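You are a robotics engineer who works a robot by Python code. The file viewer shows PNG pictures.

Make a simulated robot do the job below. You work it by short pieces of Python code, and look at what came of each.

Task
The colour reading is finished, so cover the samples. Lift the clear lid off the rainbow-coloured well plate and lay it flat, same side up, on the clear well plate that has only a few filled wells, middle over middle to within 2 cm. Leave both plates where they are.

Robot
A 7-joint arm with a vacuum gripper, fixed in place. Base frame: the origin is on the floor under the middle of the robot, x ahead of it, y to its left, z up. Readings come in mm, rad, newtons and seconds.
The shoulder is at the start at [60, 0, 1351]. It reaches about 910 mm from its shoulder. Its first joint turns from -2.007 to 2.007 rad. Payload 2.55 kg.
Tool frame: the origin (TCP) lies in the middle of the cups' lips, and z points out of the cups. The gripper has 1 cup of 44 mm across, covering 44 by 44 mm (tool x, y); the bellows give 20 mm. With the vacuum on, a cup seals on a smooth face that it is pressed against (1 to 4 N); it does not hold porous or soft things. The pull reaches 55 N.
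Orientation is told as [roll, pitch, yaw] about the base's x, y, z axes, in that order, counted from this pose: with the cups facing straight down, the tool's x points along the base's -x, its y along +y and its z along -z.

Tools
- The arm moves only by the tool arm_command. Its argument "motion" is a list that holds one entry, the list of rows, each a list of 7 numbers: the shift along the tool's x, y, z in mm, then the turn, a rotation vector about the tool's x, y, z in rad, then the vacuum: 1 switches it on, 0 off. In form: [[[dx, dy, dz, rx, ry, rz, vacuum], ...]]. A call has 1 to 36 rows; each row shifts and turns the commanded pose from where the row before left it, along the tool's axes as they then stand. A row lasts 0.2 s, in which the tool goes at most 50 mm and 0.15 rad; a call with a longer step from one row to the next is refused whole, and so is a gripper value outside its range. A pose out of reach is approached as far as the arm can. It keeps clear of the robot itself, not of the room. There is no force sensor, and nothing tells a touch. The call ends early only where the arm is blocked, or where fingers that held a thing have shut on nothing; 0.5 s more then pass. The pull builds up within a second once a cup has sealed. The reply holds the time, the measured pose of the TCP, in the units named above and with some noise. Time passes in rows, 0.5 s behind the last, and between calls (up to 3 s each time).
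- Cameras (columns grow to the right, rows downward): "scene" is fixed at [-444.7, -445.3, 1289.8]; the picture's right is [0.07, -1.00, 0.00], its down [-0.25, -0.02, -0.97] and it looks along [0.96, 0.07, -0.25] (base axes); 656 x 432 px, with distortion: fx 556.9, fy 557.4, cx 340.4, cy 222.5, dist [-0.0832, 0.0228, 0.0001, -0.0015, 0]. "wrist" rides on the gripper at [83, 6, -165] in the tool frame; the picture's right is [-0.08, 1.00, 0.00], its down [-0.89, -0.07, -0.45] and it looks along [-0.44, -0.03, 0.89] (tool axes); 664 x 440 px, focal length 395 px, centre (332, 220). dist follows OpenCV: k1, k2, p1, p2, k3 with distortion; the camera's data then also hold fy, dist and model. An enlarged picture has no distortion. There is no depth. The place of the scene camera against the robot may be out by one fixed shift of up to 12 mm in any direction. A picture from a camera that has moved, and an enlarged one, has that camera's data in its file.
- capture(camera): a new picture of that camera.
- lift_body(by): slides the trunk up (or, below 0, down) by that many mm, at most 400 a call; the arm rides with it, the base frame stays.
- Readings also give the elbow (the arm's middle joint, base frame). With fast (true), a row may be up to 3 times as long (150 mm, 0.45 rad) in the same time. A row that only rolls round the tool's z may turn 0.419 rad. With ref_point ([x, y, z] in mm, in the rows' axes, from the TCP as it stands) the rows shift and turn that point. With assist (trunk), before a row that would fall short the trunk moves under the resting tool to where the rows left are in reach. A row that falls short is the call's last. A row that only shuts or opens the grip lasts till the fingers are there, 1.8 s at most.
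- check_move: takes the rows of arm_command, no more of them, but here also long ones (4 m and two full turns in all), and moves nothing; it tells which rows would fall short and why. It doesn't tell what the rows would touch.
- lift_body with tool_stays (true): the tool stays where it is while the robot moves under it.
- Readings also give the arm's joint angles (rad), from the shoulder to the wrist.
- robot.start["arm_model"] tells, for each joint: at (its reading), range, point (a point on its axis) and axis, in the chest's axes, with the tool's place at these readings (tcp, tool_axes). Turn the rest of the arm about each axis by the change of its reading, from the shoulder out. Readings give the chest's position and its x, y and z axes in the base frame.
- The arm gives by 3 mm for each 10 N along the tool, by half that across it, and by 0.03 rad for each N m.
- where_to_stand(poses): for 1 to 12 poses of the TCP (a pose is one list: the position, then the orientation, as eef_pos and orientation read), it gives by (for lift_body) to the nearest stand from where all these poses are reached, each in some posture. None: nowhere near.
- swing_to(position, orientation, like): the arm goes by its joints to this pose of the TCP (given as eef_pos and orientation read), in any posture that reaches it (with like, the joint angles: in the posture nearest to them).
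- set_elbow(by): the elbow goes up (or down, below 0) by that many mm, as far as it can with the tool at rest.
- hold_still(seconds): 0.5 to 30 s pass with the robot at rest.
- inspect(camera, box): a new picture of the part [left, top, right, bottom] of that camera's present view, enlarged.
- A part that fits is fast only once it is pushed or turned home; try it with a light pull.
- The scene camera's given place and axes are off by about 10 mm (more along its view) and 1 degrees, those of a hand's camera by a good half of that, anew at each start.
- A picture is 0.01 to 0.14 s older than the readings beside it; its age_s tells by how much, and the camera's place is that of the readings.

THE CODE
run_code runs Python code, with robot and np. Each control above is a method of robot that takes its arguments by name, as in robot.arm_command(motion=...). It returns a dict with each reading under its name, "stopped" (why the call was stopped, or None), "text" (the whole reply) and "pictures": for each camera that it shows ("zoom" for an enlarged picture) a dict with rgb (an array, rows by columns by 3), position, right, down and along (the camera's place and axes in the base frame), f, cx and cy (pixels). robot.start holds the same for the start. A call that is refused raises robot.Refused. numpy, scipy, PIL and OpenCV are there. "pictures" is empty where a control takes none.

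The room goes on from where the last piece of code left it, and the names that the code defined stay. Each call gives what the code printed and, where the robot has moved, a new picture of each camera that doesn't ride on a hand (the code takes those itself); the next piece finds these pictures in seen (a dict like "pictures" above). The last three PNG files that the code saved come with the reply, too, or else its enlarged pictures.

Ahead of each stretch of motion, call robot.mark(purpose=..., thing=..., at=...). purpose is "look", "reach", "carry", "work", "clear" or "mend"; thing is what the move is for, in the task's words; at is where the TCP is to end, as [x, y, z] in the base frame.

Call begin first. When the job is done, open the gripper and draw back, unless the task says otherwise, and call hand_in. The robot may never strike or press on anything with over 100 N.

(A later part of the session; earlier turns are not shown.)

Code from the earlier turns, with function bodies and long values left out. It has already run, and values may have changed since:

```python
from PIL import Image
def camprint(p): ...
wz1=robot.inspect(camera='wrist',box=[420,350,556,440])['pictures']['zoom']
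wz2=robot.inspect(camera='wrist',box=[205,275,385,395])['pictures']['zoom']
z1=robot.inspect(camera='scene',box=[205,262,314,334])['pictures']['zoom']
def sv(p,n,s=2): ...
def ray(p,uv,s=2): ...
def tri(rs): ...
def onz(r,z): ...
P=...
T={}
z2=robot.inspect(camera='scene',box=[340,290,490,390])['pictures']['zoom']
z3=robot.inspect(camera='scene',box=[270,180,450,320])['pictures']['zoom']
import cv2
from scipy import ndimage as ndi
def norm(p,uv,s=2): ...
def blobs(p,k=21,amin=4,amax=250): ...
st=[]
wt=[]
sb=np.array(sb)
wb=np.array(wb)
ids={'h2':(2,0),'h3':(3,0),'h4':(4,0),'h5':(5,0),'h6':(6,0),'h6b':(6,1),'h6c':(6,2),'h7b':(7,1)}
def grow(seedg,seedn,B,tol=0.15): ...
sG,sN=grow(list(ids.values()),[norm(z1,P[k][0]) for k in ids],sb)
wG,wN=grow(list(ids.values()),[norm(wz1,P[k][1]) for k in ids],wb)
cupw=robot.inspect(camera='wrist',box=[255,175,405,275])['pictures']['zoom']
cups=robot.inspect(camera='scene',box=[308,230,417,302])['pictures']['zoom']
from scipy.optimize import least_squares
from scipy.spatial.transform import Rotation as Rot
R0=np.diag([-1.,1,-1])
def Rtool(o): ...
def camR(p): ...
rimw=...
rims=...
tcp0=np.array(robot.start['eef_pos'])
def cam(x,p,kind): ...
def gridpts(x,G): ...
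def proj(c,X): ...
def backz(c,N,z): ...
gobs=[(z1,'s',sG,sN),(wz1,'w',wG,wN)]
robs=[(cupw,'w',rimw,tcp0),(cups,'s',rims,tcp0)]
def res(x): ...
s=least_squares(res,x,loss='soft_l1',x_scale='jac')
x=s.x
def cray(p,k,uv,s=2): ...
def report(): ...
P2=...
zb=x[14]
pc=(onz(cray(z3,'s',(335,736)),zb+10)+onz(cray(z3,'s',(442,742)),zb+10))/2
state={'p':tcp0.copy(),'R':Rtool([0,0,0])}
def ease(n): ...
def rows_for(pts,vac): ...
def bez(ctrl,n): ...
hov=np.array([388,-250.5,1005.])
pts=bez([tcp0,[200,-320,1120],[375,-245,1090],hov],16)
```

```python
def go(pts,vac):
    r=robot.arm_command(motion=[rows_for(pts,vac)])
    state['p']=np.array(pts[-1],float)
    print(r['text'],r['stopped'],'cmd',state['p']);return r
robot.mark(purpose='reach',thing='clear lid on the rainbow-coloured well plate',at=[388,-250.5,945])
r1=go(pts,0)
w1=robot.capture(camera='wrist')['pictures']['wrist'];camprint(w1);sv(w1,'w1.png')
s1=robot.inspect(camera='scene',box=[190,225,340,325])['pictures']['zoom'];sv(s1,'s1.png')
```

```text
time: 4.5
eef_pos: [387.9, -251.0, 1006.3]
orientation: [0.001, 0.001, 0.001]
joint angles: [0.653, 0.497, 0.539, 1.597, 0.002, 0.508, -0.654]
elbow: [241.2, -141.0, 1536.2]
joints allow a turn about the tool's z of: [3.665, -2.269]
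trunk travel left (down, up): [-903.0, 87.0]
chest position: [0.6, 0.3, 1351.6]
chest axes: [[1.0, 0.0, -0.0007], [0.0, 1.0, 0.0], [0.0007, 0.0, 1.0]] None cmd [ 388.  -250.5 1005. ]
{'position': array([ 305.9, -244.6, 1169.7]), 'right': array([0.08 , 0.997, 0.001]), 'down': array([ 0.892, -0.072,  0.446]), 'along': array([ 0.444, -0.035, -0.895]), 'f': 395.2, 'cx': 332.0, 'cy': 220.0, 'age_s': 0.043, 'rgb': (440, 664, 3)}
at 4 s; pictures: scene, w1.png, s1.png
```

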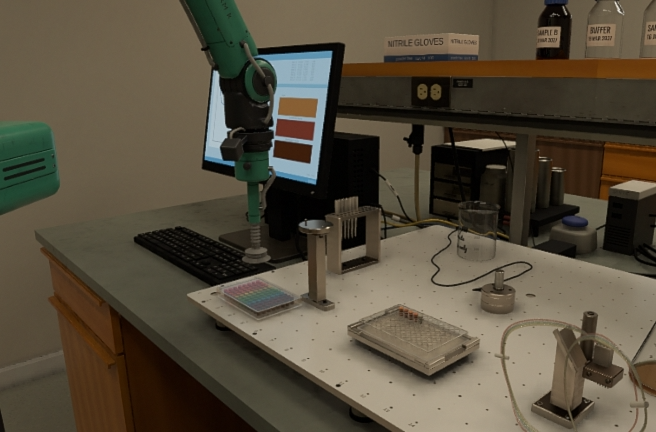

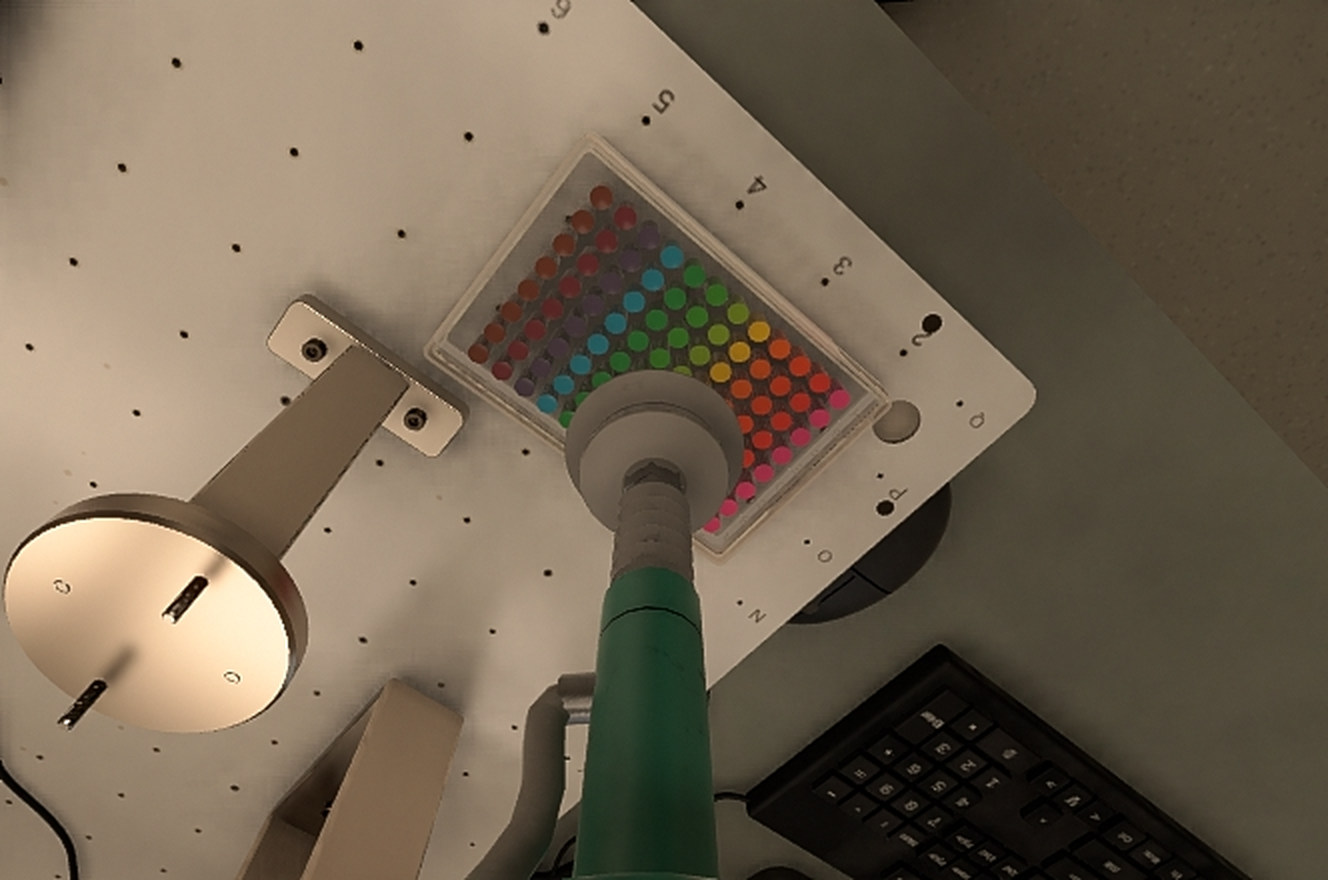

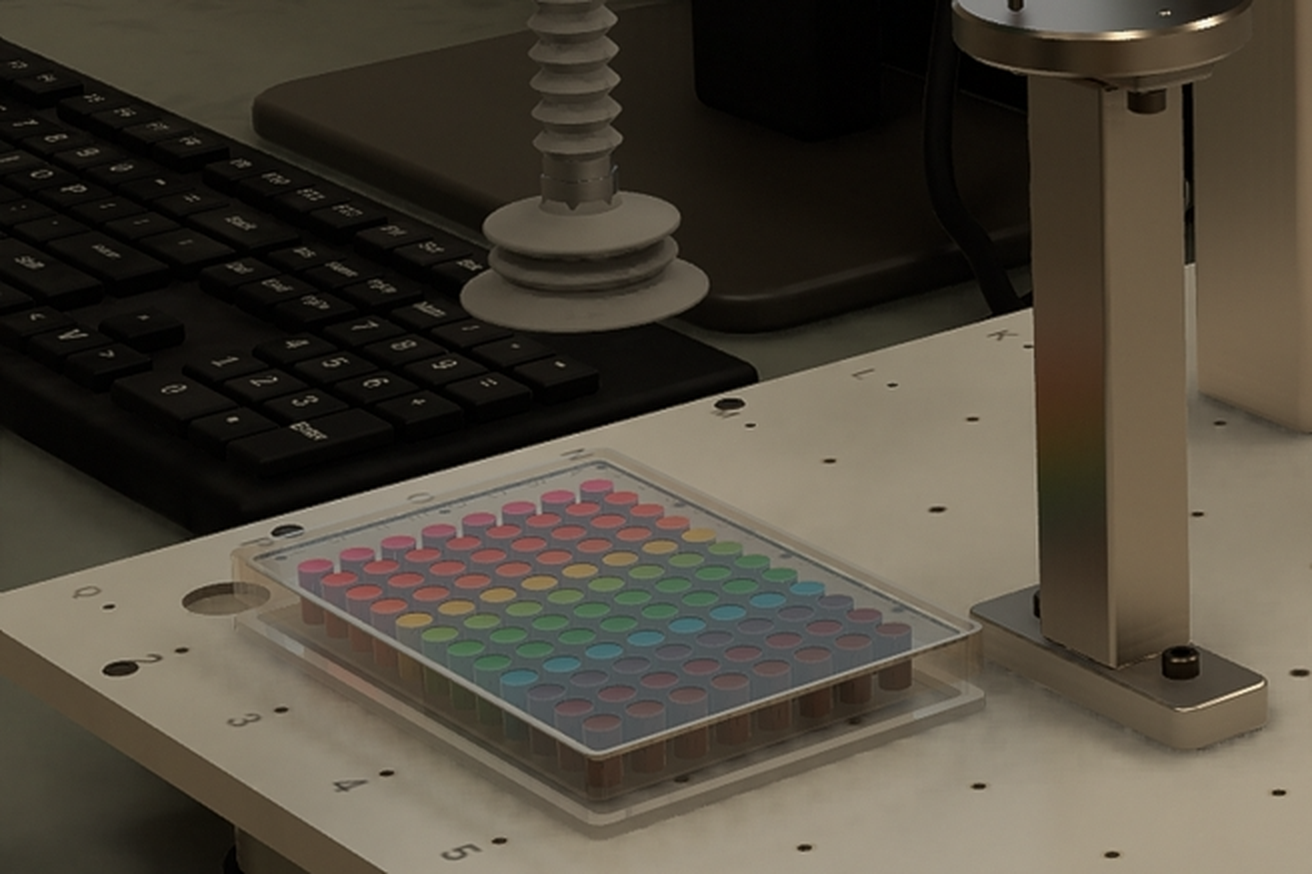

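```python
def wtiles():
    B=[];ps=[]
    for xx,yy in [(0,0),(0,140),(0,292),(200,0),(200,140),(180,292),(420,0),(420,140),(420,292)]:
        r=robot.inspect(camera='wrist',box=[xx,yy,xx+240,yy+147]);p=r['pictures']['zoom'];ps.append(p);B+=blobs(p,41,4,450)
    return np.array(B),ps,r
B1,ps1,rr=wtiles();print(rr['text'],[p['position'] for p in ps1])
seed={(2,0):(903,352),(3,0):(825,282),(4,0):(739,204),(5,0):(646,120),(6,0):(543,28),(6,1):(468,136),(6,2):(401,233),(7,1):(358,45),(8,2):(176,62)}
G1,N1=grow(list(seed.keys()),[norm(w1,v) for v in seed.values()],B1,0.08)
gobs.append((ps1[0],'w',G1,N1))
tcp1=np.array(r1['eef_pos'])
robs.append((s1,'s',[norm(s1,q) for q in [(460,298),(475,276),(480,316),(525,328),(585,331),(645,322),(690,306),(709,286),(695,267)]],tcp1))
s=least_squares(res,x,loss='soft_l1',x_scale='jac');x=s.x
print(x);print(np.sqrt(np.diag(np.linalg.inv(s.jac.T@s.jac))));print(np.degrees(x[15]),np.median(np.abs(s.fun)),s.fun[-35:])
report()
wl=robot.inspect(camera='wrist',box=[200,55,365,195])['pictures']['zoom'];sv(wl,'wl.png')
wl2=robot.inspect(camera='wrist',box=[320,170,485,290])['pictures']['zoom'];sv(wl2,'wl2.png')
```

```text
2.77 times; it has an f, cx and cy of its own [array([ 305.9, -244.6, 1169.7]), array([ 305.9, -244.6, 1169.7]), array([ 305.9, -244.6, 1169.7]), array([ 305.9, -244.6, 1169.7]), array([ 305.9, -244.6, 1169.7]), array([ 305.9, -244.6, 1169.7]), array([ 305.9, -244.6, 1169.7]), array([ 305.9, -244.6, 1169.7]), array([ 305.9, -244.6, 1169.7])]
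45 [0. 0.] [0.003 0.001] [2. 0.] [ 8. 11.]
[  -3.632   -0.602    8.106   -0.005    0.002    0.009    1.905   -2.584
  -14.48     0.001   -0.001    0.005  289.592 -274.707  930.962   -2.359
   37.43    37.395   22.584]
[0.271 0.198 0.475 0.    0.    0.    0.185 0.289 0.347 0.    0.    0.
 0.389 0.169 0.206 0.    0.006 0.016 0.15 ]
-135.16615227485227 0.15188948442684813 [ 0.477  0.019 -0.383 -0.169 -0.43  -0.513 -0.609 -0.747  0.713  0.833
  0.988  0.784  0.52   0.428  0.58  -0.653 -0.115 -0.808 -0.914 -0.31
  0.06  -0.143 -0.494 -0.145  0.24   0.733 -0.993 -0.2   -1.394 -0.347
  1.38   0.849  0.755  0.607  0.157]
h2 [ 395.943 -169.097  930.866] [0.024 0.024]
h3 [ 369.45 -195.38  930.84] [0.017 0.017]
h4 [ 342.787 -221.819  930.953] [0.07 0.07]
h5 [ 316.162 -248.212  930.985] [0.101 0.101]
h6 [ 289.833 -274.684  930.888] [0.038 0.038]
h6b [ 316.133 -301.085  930.818] [0.053 0.053]
h6c [ 342.514 -327.676  930.835] [0.005 0.005]
h7b [ 289.766 -327.504  930.73 ] [0.065 0.065]
H12 [ 334.168 -262.967  945.209] [0.055 0.055]
A12 [ 378.394 -307.544  945.171] [0.081 0.081]
H1 [ 404.3   -193.33   945.023] [0.049 0.049]
lidnear [ 321.405 -264.337  944.556] [0.202 0.202]
lidR [ 377.432 -323.412  945.885] [0.138 0.138]
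8.970527583482015 8.984750311716347
cH12 [ 183.066 -501.886  966.218] [0.097 0.097]
cA12 [ 227.17  -546.631  966.53 ] [0.156 0.156]
cA5 [ 272.368 -502.261  966.211] [0.032 0.032]
cnear [ 169.492 -504.213  965.945] [0.271 0.271]
cR [ 224.866 -560.294  966.46 ] [0.258 0.258]
cL [ 256.44  -418.101  965.466] [0.132 0.132]
8.975409304810311
at 4 s; pictures: wl.png, wl2.png
```

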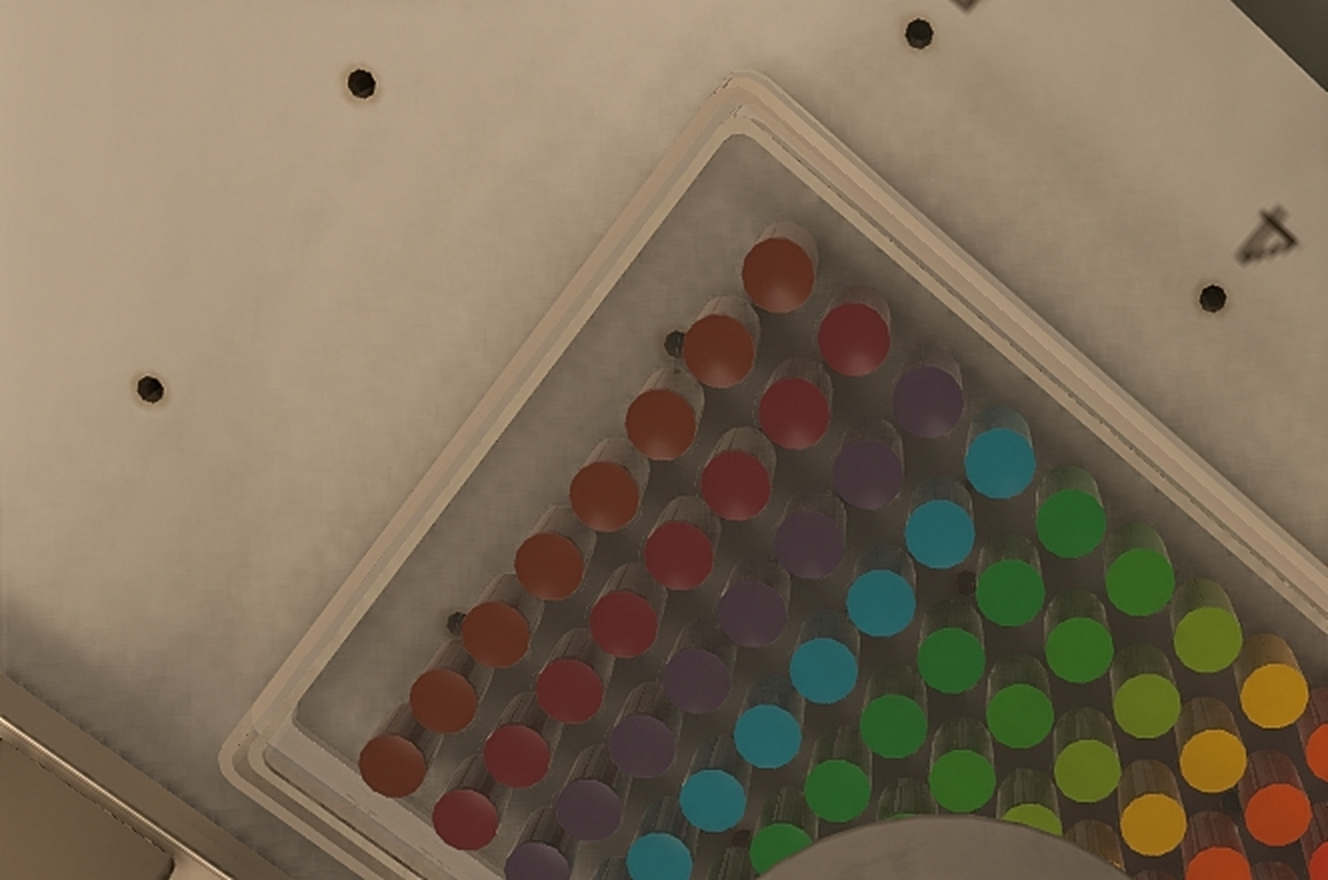

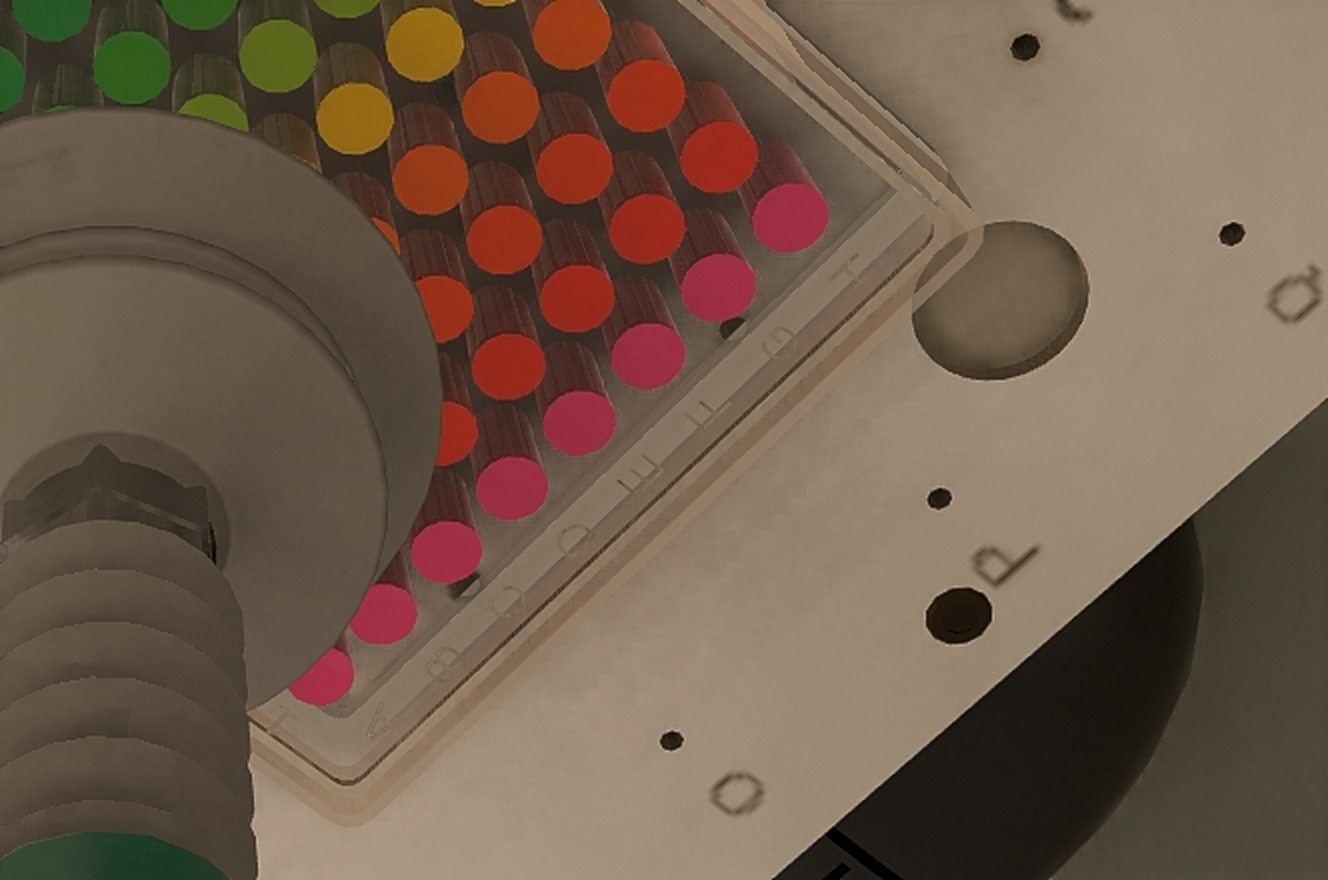

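```python
tcp1=np.array([388,-250.8,1005.5]);robs[-1]=robs[-1][:3]+(tcp1,)
views={}
def vkey(p): return tuple(np.round(np.array(p['position'])/1.0).astype(int))
def addview(p):
    global x
    views[vkey(p)]=len(x);x=np.r_[x,np.zeros(6)]
def cam(x,p,kind):
    d=x[0:6] if kind=='s' else x[6:12]
    if kind=='w' and vkey(p) in views:
        i=views[vkey(p)];d=d+x[i:i+6]
    R=camR(p)
    return np.array(p['position'])+R@d[:3], R@Rot.from_rotvec(d[3:]).as_matrix()
addview(wz1);addview(w1)
def res2(x): return np.r_[res(x),(x[19:].reshape(-1,6)/[.7,.7,.7,.0015,.0015,.0015]).ravel(),(x[16]-x[17])/0.01]
s=least_squares(res2,x,loss='soft_l1',x_scale='jac');x=s.x
print(x);print(np.sqrt(np.diag(np.linalg.inv(s.jac.T@s.jac)))[:19]);print(np.degrees(x[15]),np.median(np.abs(s.fun)))
report()
cr=(T['A12']+T['H1'])/2;cc=(T['cH12']+T['cA12'])/2+5.5*(T['cA5']-T['cA12'])/7;print(cr,cc,cc-cr)
for n,rs in {'R':[cray(z1,'s',(1168,424)),cray(wl,'w',(219,765)),cray(wz1,'w',(136,618))],'L':[cray(z1,'s',(136,322)),cray(wl2,'w',(984,235)),cray(wz1,'w',(1220,700))],'F':[cray(z1,'s',(640,177)),cray(wl2,'w',(347,827))]}.items(): print(n,tri(rs))
```

```text
[  -2.883   -0.408    9.804   -0.006    0.       0.008    1.86    -2.786
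  -13.063   -0.001    0.001    0.003  290.236 -274.147  930.273   -2.357
   37.4     37.404   22.438   -0.6      0.03     0.442   -0.       0.
   -0.       0.686   -0.078   -0.623    0.      -0.       0.   ]
[0.516 0.238 1.17  0.    0.001 0.    0.813 0.676 0.777 0.001 0.001 0.001
 0.89  0.336 0.564 0.001 0.092 0.093 0.141]
-135.02316556748136 0.07206727986372916
h2 [ 396.483 -168.318  930.037] [0.078 0.078]
h3 [ 369.991 -194.693  930.044] [0.048 0.048]
h4 [ 343.319 -221.224  930.201] [0.098 0.098]
h5 [ 316.685 -247.704  930.284] [0.097 0.097]
h6 [ 290.353 -274.254  930.242] [0.005 0.005]
h6b [ 316.82  -300.534  930.121] [0.039 0.039]
h6c [ 343.404 -327.01   930.07 ] [0.007 0.007]
h7b [ 290.429 -327.025  930.103] [0.027 0.027]
H12 [ 334.756 -262.382  944.482] [0.061 0.061]
A12 [ 379.374 -306.755  944.32 ] [0.113 0.113]
H1 [ 404.947 -192.497  944.171] [0.149 0.149]
lidnear [ 321.942 -263.803  943.861] [0.196 0.196]
lidR [ 378.455 -322.622  945.038] [0.165 0.165]
8.989514363344217 9.004491642492436
cH12 [ 183.841 -501.423  965.9  ] [0.051 0.051]
cA12 [ 228.126 -546.004  966.138] [0.147 0.147]
cA5 [ 273.256 -501.616  965.747] [0.008 0.008]
cnear [ 170.282 -503.774  965.639] [0.223 0.223]
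cR [ 225.874 -559.651  966.063] [0.257 0.257]
cL [ 257.054 -417.62   965.012] [0.073 0.073]
8.976918616956734
[ 392.161 -249.626  944.245] [ 241.443 -488.837  965.712] [-150.718 -239.212   21.466]
R (array([ 377.414, -323.328,  945.943]), [np.float64(0.057334106349736305), np.float64(0.08191347351726931), np.float64(0.09614728761590514)])
L (array([ 407.683, -175.51 ,  945.317]), [np.float64(0.15814023442448877), np.float64(0.0683520073221755), np.float64(0.10359938719792276)])
F (array([ 465.829, -234.514,  946.051]), [np.float64(0.7025175455228657), np.float64(0.702517545522987)])
at 4 s; pictures: none, as the robot has not moved
```

```python
g=np.array([392.3,-249.5,941.5])
robot.mark(purpose='reach',thing='clear lid on the rainbow-coloured well plate',at=g.tolist())
pts=bez([state['p'],[392.3,-249.5,985],[392.3,-249.5,970],g],8)
r2=go(pts,[0,0,0,0,0,0,1,1])
w2=robot.capture(camera='wrist')['pictures']['wrist'];camprint(w2);sv(w2,'w2.png')
s2=robot.inspect(camera='scene',box=[200,250,320,330])['pictures']['zoom'];sv(s2,'s2.png')
```

```text
time: 6.3
eef_pos: [391.0, -248.1, 945.2]
orientation: [-0.001, -0.004, 0.0]
joint angles: [0.644, 0.665, 0.571, 1.489, -0.002, 0.414, -0.644]
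elbow: [264.6, -153.6, 1487.8]
joints allow a turn about the tool's z of: [3.665, -2.269]
trunk travel left (down, up): [-903.0, 87.0]
chest position: [-4.0, 3.7, 1350.9]
chest axes: [[1.0, 0.0, 0.0031], [0.0, 1.0, -0.0024], [-0.0031, 0.0024, 1.0]] None cmd [ 392.3 -249.5  941.5]
{'position': array([ 307.5, -241.3, 1108.8]), 'right': array([ 0.078,  0.997, -0.003]), 'down': array([ 0.89 , -0.069,  0.451]), 'along': array([ 0.449, -0.038, -0.893]), 'f': 395.2, 'cx': 332.0, 'cy': 220.0, 'age_s': 0.033, 'rgb': (440, 664, 3)}
at 6 s; pictures: scene, w2.png, s2.png
```

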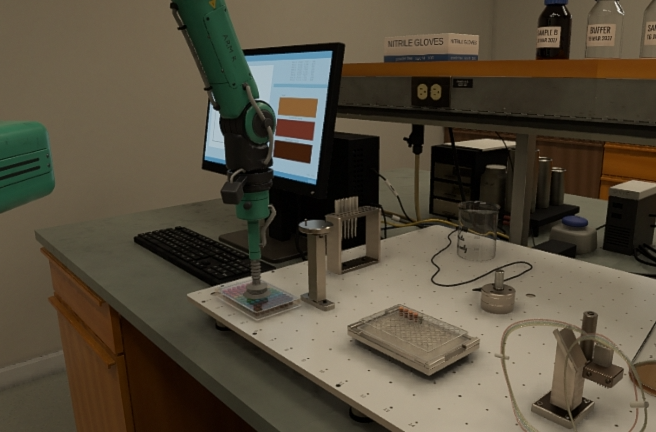

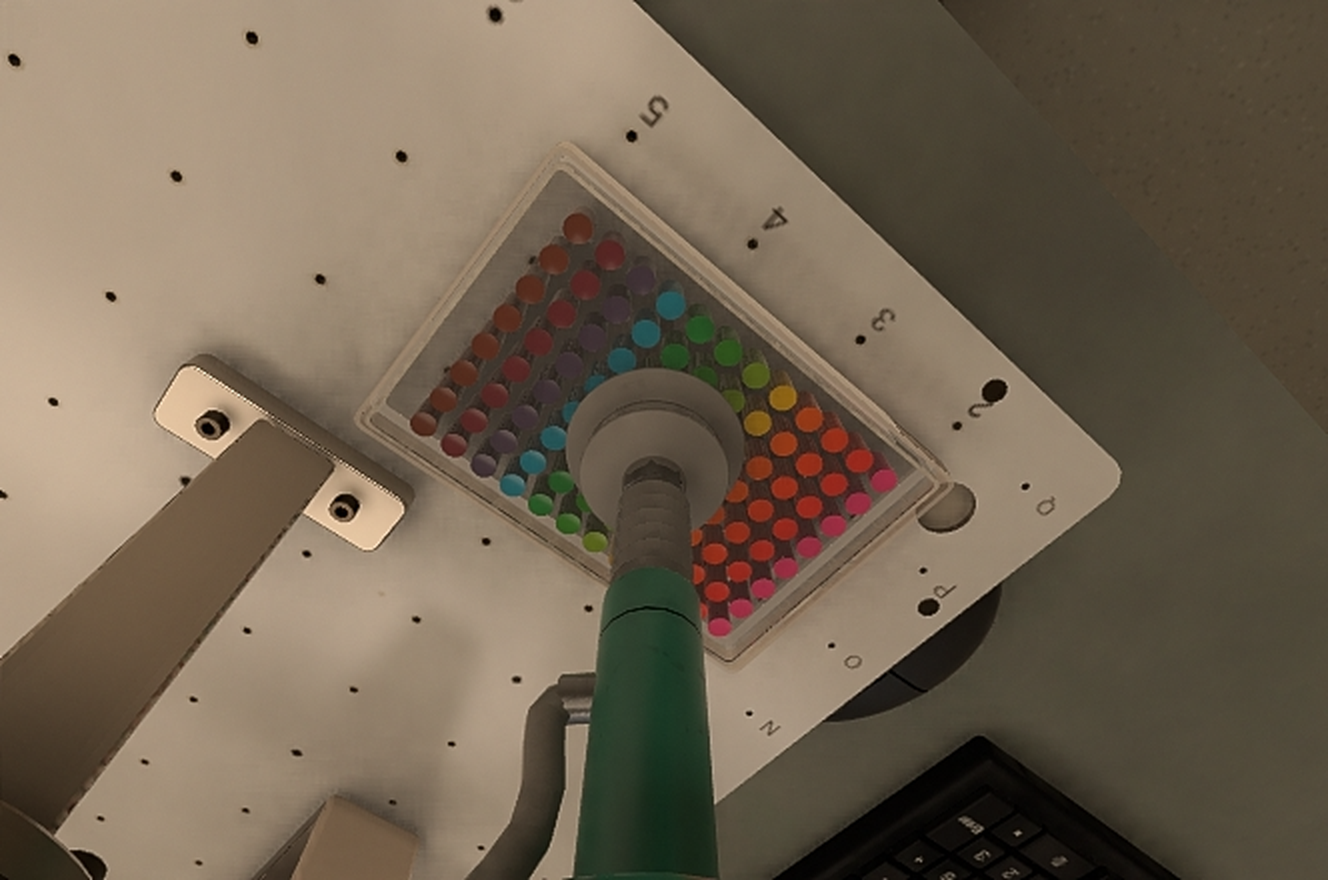

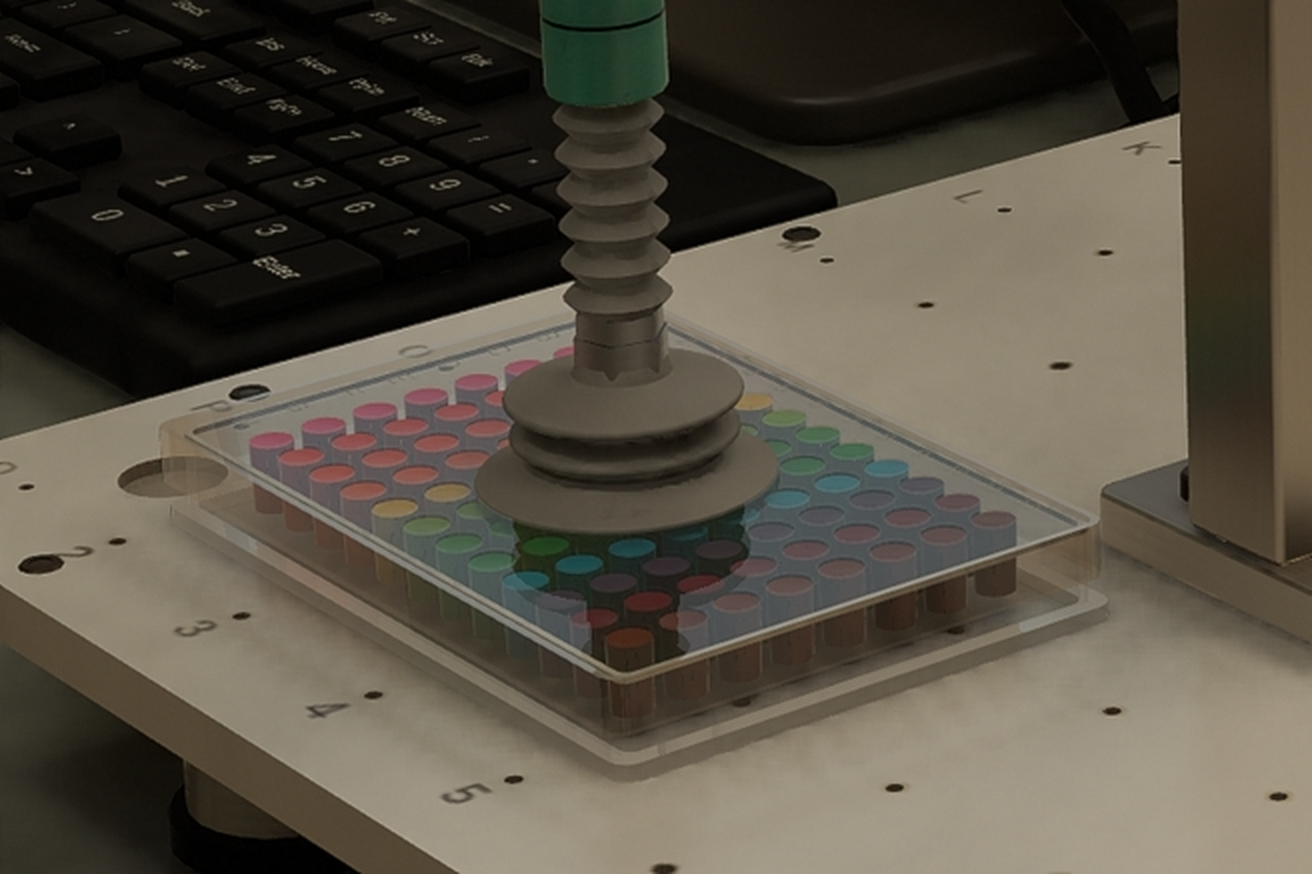

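```python
for q in [(262,420),(333,465)]: print(onz(cray(w2,'w',q),x[14]+9))
robot.mark(purpose='carry',thing='clear lid to the clear well plate',at=[241.4,-488.8,967])
pts=[state['p']+[0,0,1.5]]+list(bez([state['p']+[0,0,1.5],[392.3,-249.5,970],[392.3,-249.5,975],[388,-246.5,985]],6))
r3=go(pts,1)
w3=robot.capture(camera='wrist')['pictures']['wrist'];camprint(w3);sv(w3,'w3.png')
s3=robot.inspect(camera='scene',box=[190,230,340,330])['pictures']['zoom'];sv(s3,'s3.png')
```

```text
[ 376.111 -346.943  939.273]
[ 390.218 -332.582  939.273]
time: 8.9
eef_pos: [389.7, -246.9, 985.8]
orientation: [0.0, 0.0, -0.001]
joint angles: [0.642, 0.553, 0.552, 1.562, 0.002, 0.478, -0.644]
elbow: [253.4, -145.5, 1522.2]
joints allow a turn about the tool's z of: [3.665, -2.269]
trunk travel left (down, up): [-903.0, 87.0]
chest position: [-3.0, 1.7, 1351.0]
chest axes: [[1.0, 0.0, 0.002], [0.0, 1.0, -0.0017], [-0.002, 0.0017, 1.0]] None cmd [ 388.  -246.5  985. ]
{'position': array([ 306.3, -240. , 1150. ]), 'right': array([0.08 , 0.997, 0.   ]), 'down': array([ 0.893, -0.072,  0.445]), 'along': array([ 0.444, -0.035, -0.895]), 'f': 395.2, 'cx': 332.0, 'cy': 220.0, 'age_s': 0.032, 'rgb': (440, 664, 3)}
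at 9 s; pictures: scene, w3.png, s3.png
```

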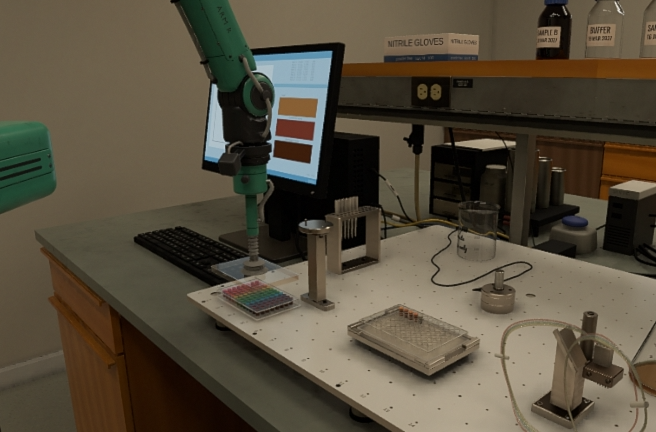

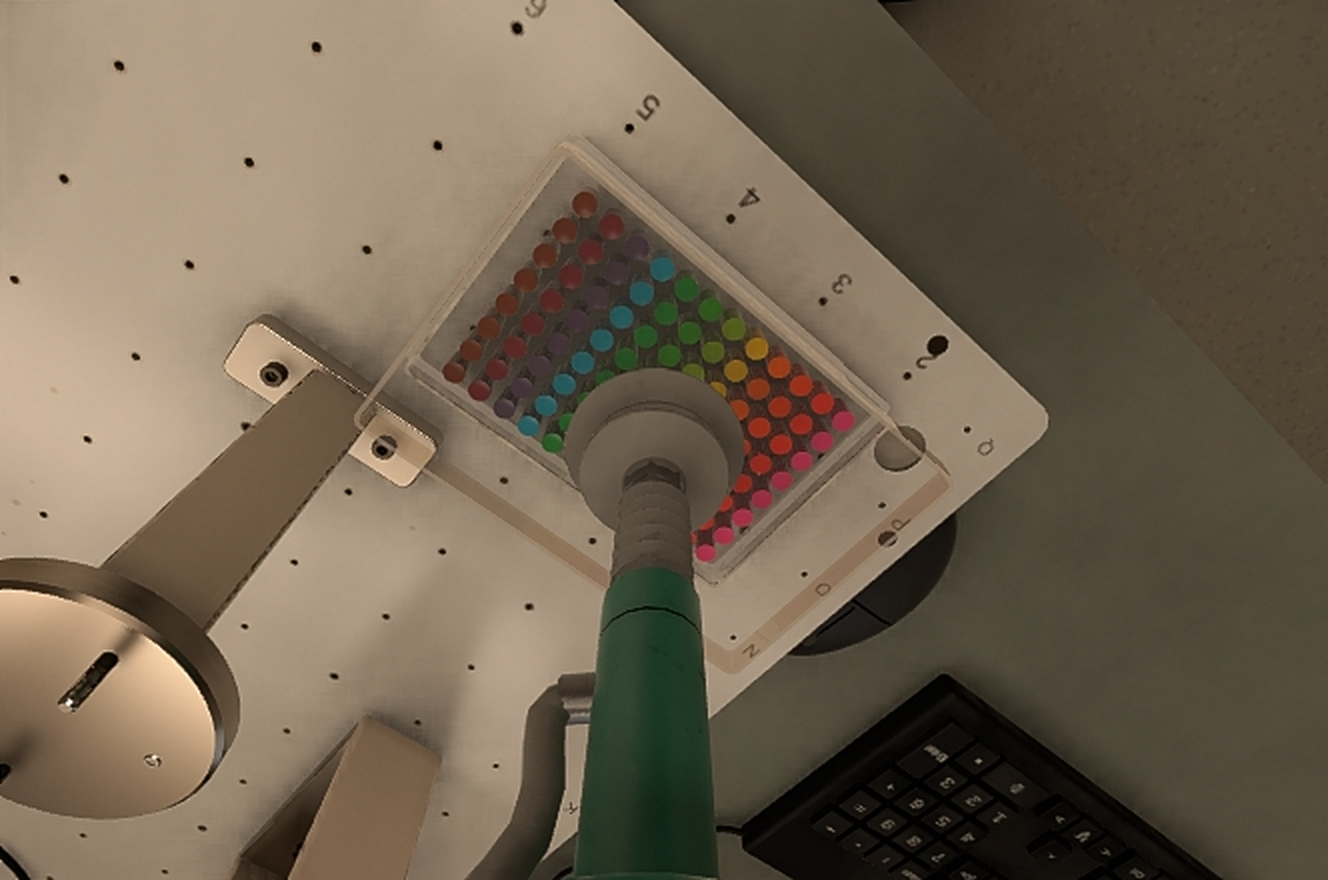

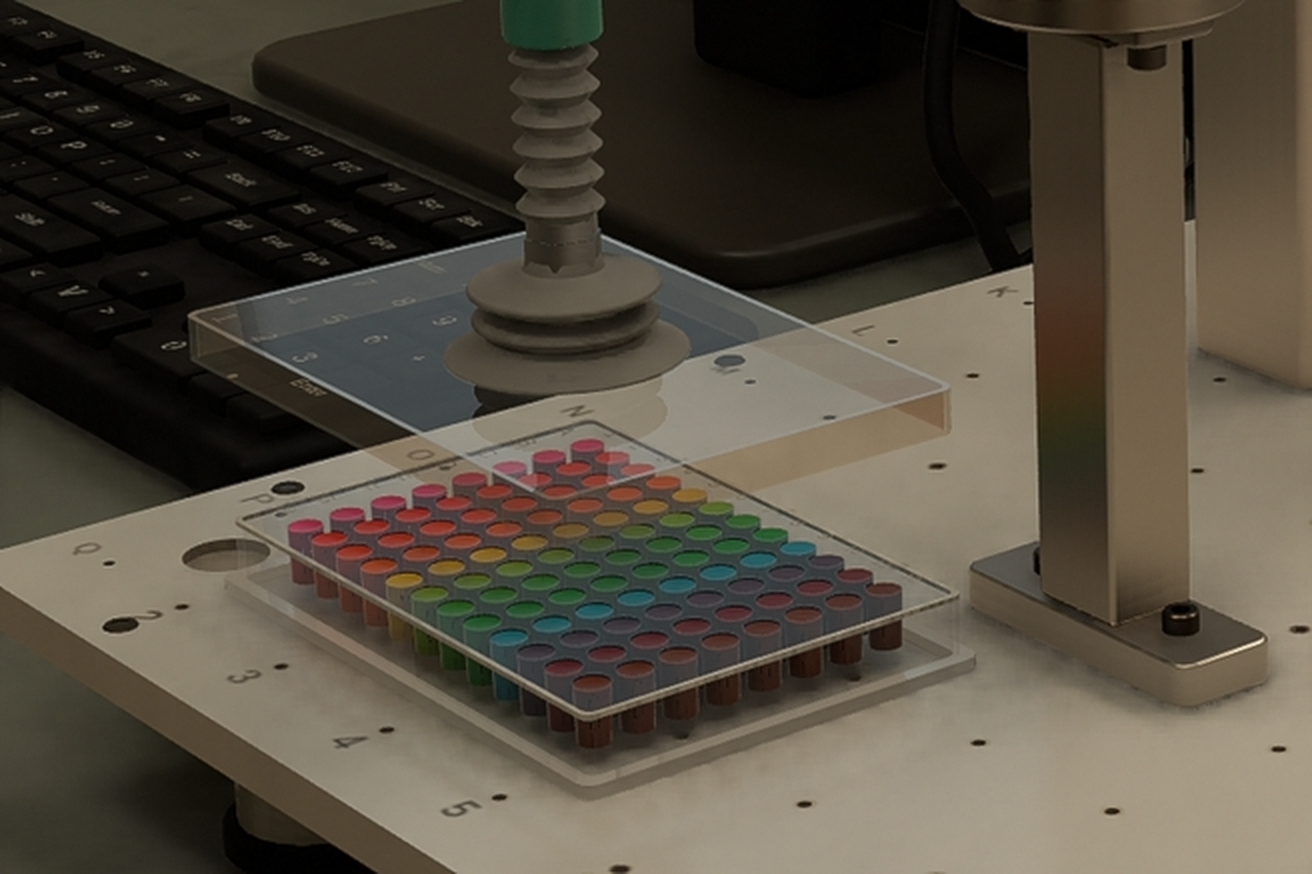

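```python
L={}
for n,rs in {'R':[cray(s3,'s',(951,386)),cray(w3,'w',(354,417))],'L':[cray(s3,'s',(188,316)),cray(w3,'w',(951,481))]}.items(): L[n]=tri(rs)[0];print(n,tri(rs))
print((L['R']+L['L'])/2)
for n,rs in {'H12':[cray(s3,'s',(592,684)),cray(w3,'w',(584,204))],'H1':[cray(s3,'s',(305,526)),cray(w3,'w',(843,421))],'A12':[cray(s3,'s',(884,589)),cray(w3,'w',(454,372))]}.items(): print(n,tri(rs),tri(rs)[0]-T[n])
U=np.array([np.cos(x[15]),np.sin(x[15]),0]);V=np.array([-U[1],U[0],0]);O=np.array([x[12],x[13],0])
def uv(p): p=np.array(p)-O; return np.stack([p@U,p@V,p[...,2]],-1)
def W(u,v,z): return O+U*u+V*v+[0,0,z]
post=np.array([[376.1,-346.9,0],[390.2,-332.6,0]]);post=np.r_[post,post+V*20]
print(uv(post),uv(state['p']),uv(cc))
hov2=np.array([241.4,-488.8,990])
pts=bez([state['p'],W(-70,5,1015),W(110,-15,1025),W(180,105,1020),hov2],16)
for q in uv(pts):
    d=np.abs(uv(post)[:,:2]-q[:2])-[64,43]
    print(q,np.linalg.norm(np.maximum(d,0),axis=1).min().round(1))
print(robot.check_move(motion=[rows_for(pts,1)])['text'])
```

```text
R (array([ 372.483, -319.33 ,  985.644]), [np.float64(0.29871830549555795), np.float64(0.2987183054955435)])
L (array([ 402.241, -172.309,  986.014]), [np.float64(0.571303514937091), np.float64(0.5713035149368552)])
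[ 387.362 -245.819  985.829]
H12 (array([ 333.688, -261.173,  944.113]), [np.float64(0.2772088823256386), np.float64(0.27720888232565133)]) [-1.068  1.209 -0.369]
H1 (array([ 403.614, -191.242,  943.896]), [np.float64(0.2989764575973993), np.float64(0.298976457597484)]) [-1.333  1.255 -0.274]
A12 (array([ 378.074, -305.404,  944.192]), [np.float64(0.06716382822799921), np.float64(0.06716382822803932)]) [-1.3    1.35  -0.128]
[[ -9.316 112.155   0.   ]
 [-29.398 112.006   0.   ]
 [ -9.316 132.155   0.   ]
 [-29.398 132.006   0.   ]] [-88.699  49.544 985.   ] [186.264 117.382 965.712]
[-87.494  47.131 986.622] 21.9
[-82.321  40.718 990.932] 28.3
[-70.842  32.651 996.512] 36.4
[ -52.696   25.361 1002.115] 43.6
[ -28.905   20.438 1007.123] 48.6
[  -0.941   18.876 1011.244] 50.1
[  29.531   21.284 1014.299] 47.7
[  60.734   27.894 1016.149] 41.7
[  90.875   38.475 1016.678] 47.4
[ 118.306   52.277 1015.802] 65.8
[ 141.707   68.044 1013.487] 87.0
[ 160.228   84.13  1009.753] 105.5
[ 173.542   98.679 1004.698] 118.9
[181.771 109.797 998.617] 127.1
[185.489 115.867 992.672] 130.8
[186.268 117.325 990.   ] 131.6
every row is in reach
at 9 s; pictures: scene
```

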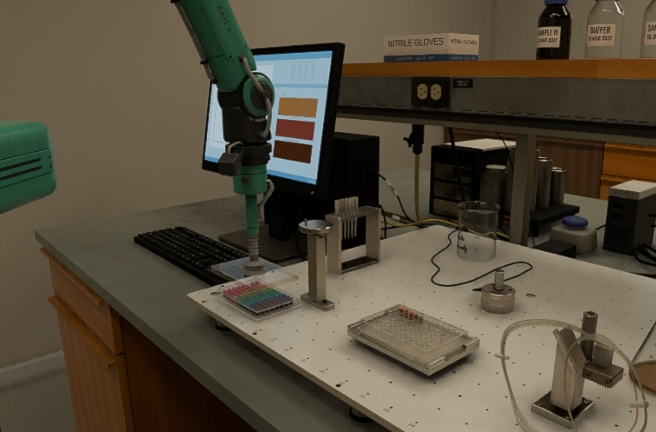

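```python
hov2=np.array([241.8,-489.2,990])
robot.mark(purpose='carry',thing='clear lid to the clear well plate',at=[241.8,-489.2,967])
pts=bez([state['p'],W(-60,18,1012),W(110,-5,1020),W(180,105,1018),hov2],14)
r4=go(pts,1)
w4=robot.capture(camera='wrist')['pictures']['wrist'];camprint(w4)
w4z=robot.inspect(camera='wrist',box=[115,55,550,345])['pictures']['zoom'];sv(w4z,'w4z.png')
s4=robot.inspect(camera='scene',box=[335,275,495,382])['pictures']['zoom'];sv(s4,'s4.png')
```

```text
time: 12.0
eef_pos: [244.7, -489.0, 990.7]
orientation: [-0.005, 0.0, 0.001]
joint angles: [1.21, 0.881, 0.365, 1.136, -0.003, 0.759, -1.206]
elbow: [160.9, -262.4, 1467.6]
joints allow a turn about the tool's z of: [4.189, -1.745]
trunk travel left (down, up): [-903.0, 87.0]
chest position: [-2.2, 3.1, 1350.5]
chest axes: [[1.0, 0.0, 0.0016], [0.0, 1.0, -0.0024], [-0.0016, 0.0024, 1.0]] None cmd [ 241.8 -489.2  990. ]
{'position': array([ 161. , -480.5, 1155.6]), 'right': array([ 0.078,  0.997, -0.003]), 'down': array([ 0.893, -0.069,  0.446]), 'along': array([ 0.444, -0.037, -0.895]), 'f': 395.2, 'cx': 332.0, 'cy': 220.0, 'age_s': 0.04, 'rgb': (440, 664, 3)}
at 12 s; pictures: scene, w4z.png, s4.png
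```

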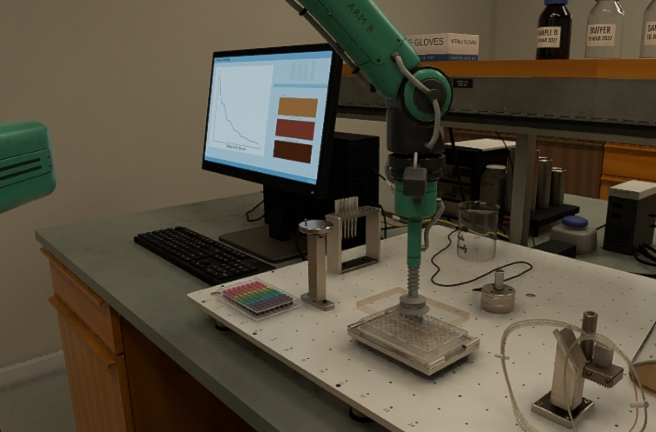

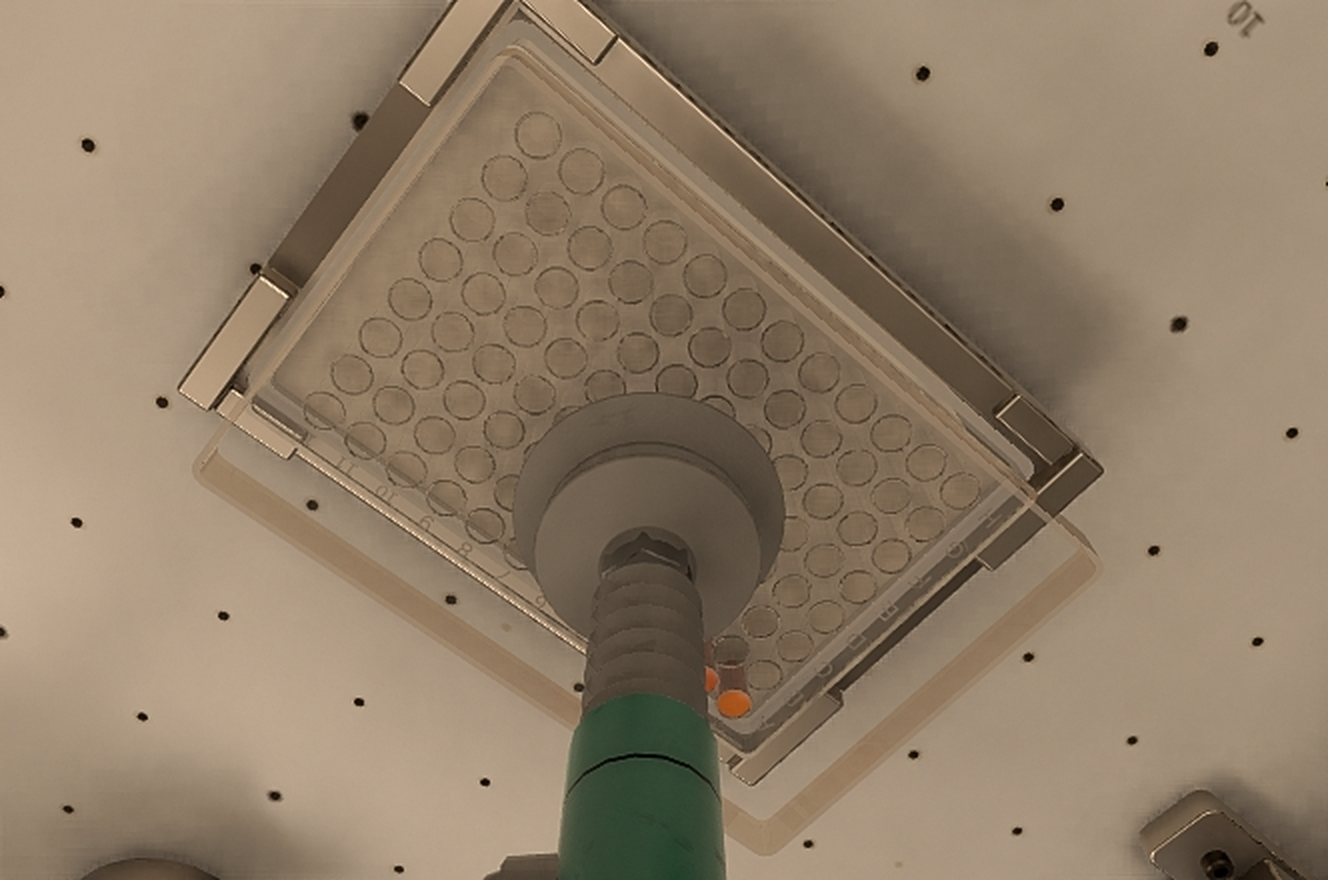

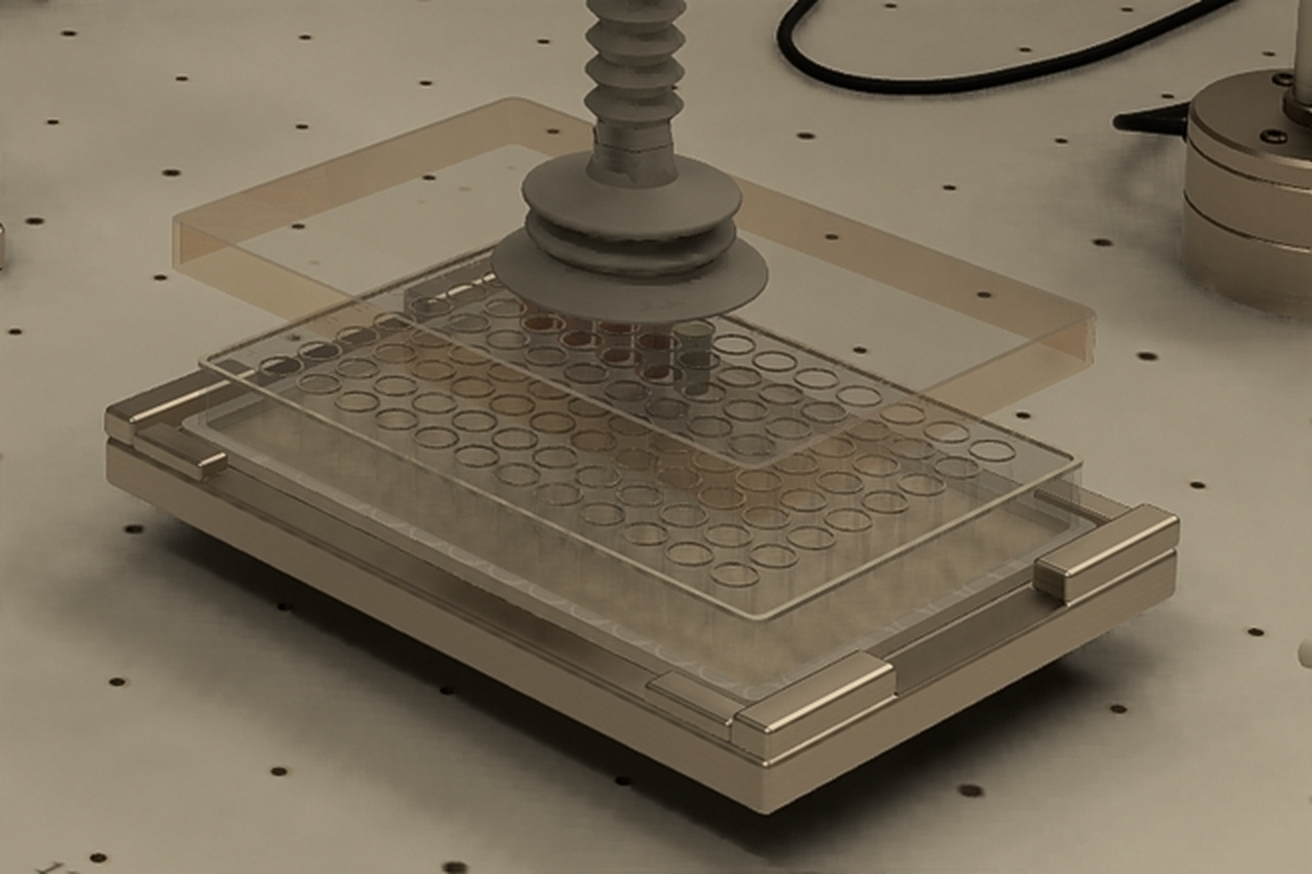

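```python
B4,ps4,rr=wtiles()
def assign(p,B,tol=0.12):
    Xw=backz(cam(x,p,'w'),B,x[14]);q=uv(Xw)[:,:2]/x[16:18]+[6,0];gi=np.round(q);ok=(np.abs(q-gi).max(1)<tol)
    print(ok.sum(),(q-gi)[ok].mean(0)*37.4);return grow(gi[ok],B[ok],B,0.04)
G4,N4=assign(ps4[0],B4)
gobs.append((ps4[0],'w',G4,N4));addview(ps4[0])
s=least_squares(res2,x,loss='soft_l1',x_scale='jac');x=s.x;print(x)
C={}
for n,a,b in [('H12',(735,574),(538,135)),('A12',(992,450),(324,411)),('H1',(280,366),(960,491))]:
    X,e=tri([cray(s4,'s',a),cray(w4z,'w',b)]);C[n]=X;print(n,X,e[0])
X,e=tri([cray(z2,'s',(529,154)),cray(w4z,'w',(735,704))]);C['A1']=X;print(X,e[0])
pc=sum(C.values())/4;print('plate',pc)
def crop(cam_,k,X,half):
    p0=w4 if k=='w' else seen['scene'];n=proj(cam(x,p0,k),np.array(X))
    if k=='s': r2_=n@n;n=n*(1-0.0832*r2_)
    u,v=n*p0['f']+[p0['cx'],p0['cy']]
    return robot.inspect(camera=cam_,box=[int(u-half*1.5),int(v-half),int(u+half*1.5),int(v+half)])['pictures']['zoom']
def enh(a):
    a=a.astype(float);lo,hi=np.percentile(a,[1,99.5]);return np.clip((a-lo)/(hi-lo)*255,0,255).astype(np.uint8)
cor=[pc+U*a*63+V*b*42+[0,0,24] for a,b in [(1,-1),(-1,-1),(1,1),(-1,1)]]
cw=[crop('wrist','w',c,36) for c in cor]
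Image.fromarray(np.vstack([np.hstack([enh(p['rgb']) for p in cw[:2]]),np.hstack([enh(p['rgb']) for p in cw[2:]])])).save('cw.png')
for n,a,b in [('R',(1096,314),(192,468)),('L',(172,219),(1103,567)),('F',(513,97),(765,856)),('N',(752,469),(518,43))]:
    X,e=tri([cray(s4,'s',a),cray(w4z,'w',b)]);L[n]=X;print(n,X,e[0],uv(X)-uv(pc))
print(sum(L.values())/4-pc)
```

```text
81 [-1.44   0.558]
81 [0.001 0.001] [0.014 0.005] [2. 0.] [15. 12.]
[  -2.793   -0.381   10.037   -0.006    0.       0.008    1.639   -3.071
  -12.925   -0.001    0.       0.003  290.073 -274.177  930.377   -2.356
   37.381   37.385   22.427   -0.401    0.32     0.395   -0.       0.001
   -0.001    0.856    0.055   -0.815   -0.       0.      -0.      -0.168
   -0.483    0.096    0.001   -0.001    0.001]
H12 [ 183.768 -501.44   966.159] 0.07657735756828836
A12 [ 228.263 -545.838  966.027] 0.08794711439618366
H1 [ 253.573 -431.655  966.079] 0.14062566941548804
[ 298.358 -475.993  965.757] 0.08153851524768066
plate [ 240.99  -488.732  966.005]
R [ 226.923 -560.772  990.57 ] 0.10193059232465258 [60.87  41.018 24.565]
L [ 257.217 -413.298  990.674] 0.006571555273630279 [-64.797 -41.892  24.669]
F [ 316.653 -472.183  989.981] 0.26018378627456085 [-65.22   41.773  23.975]
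N [ 167.442 -500.732  991.507] 1.1370608749221371 [ 60.51  -43.497  25.501]
[ 1.069  1.986 24.678]
at 12 s; pictures: cw.png
```

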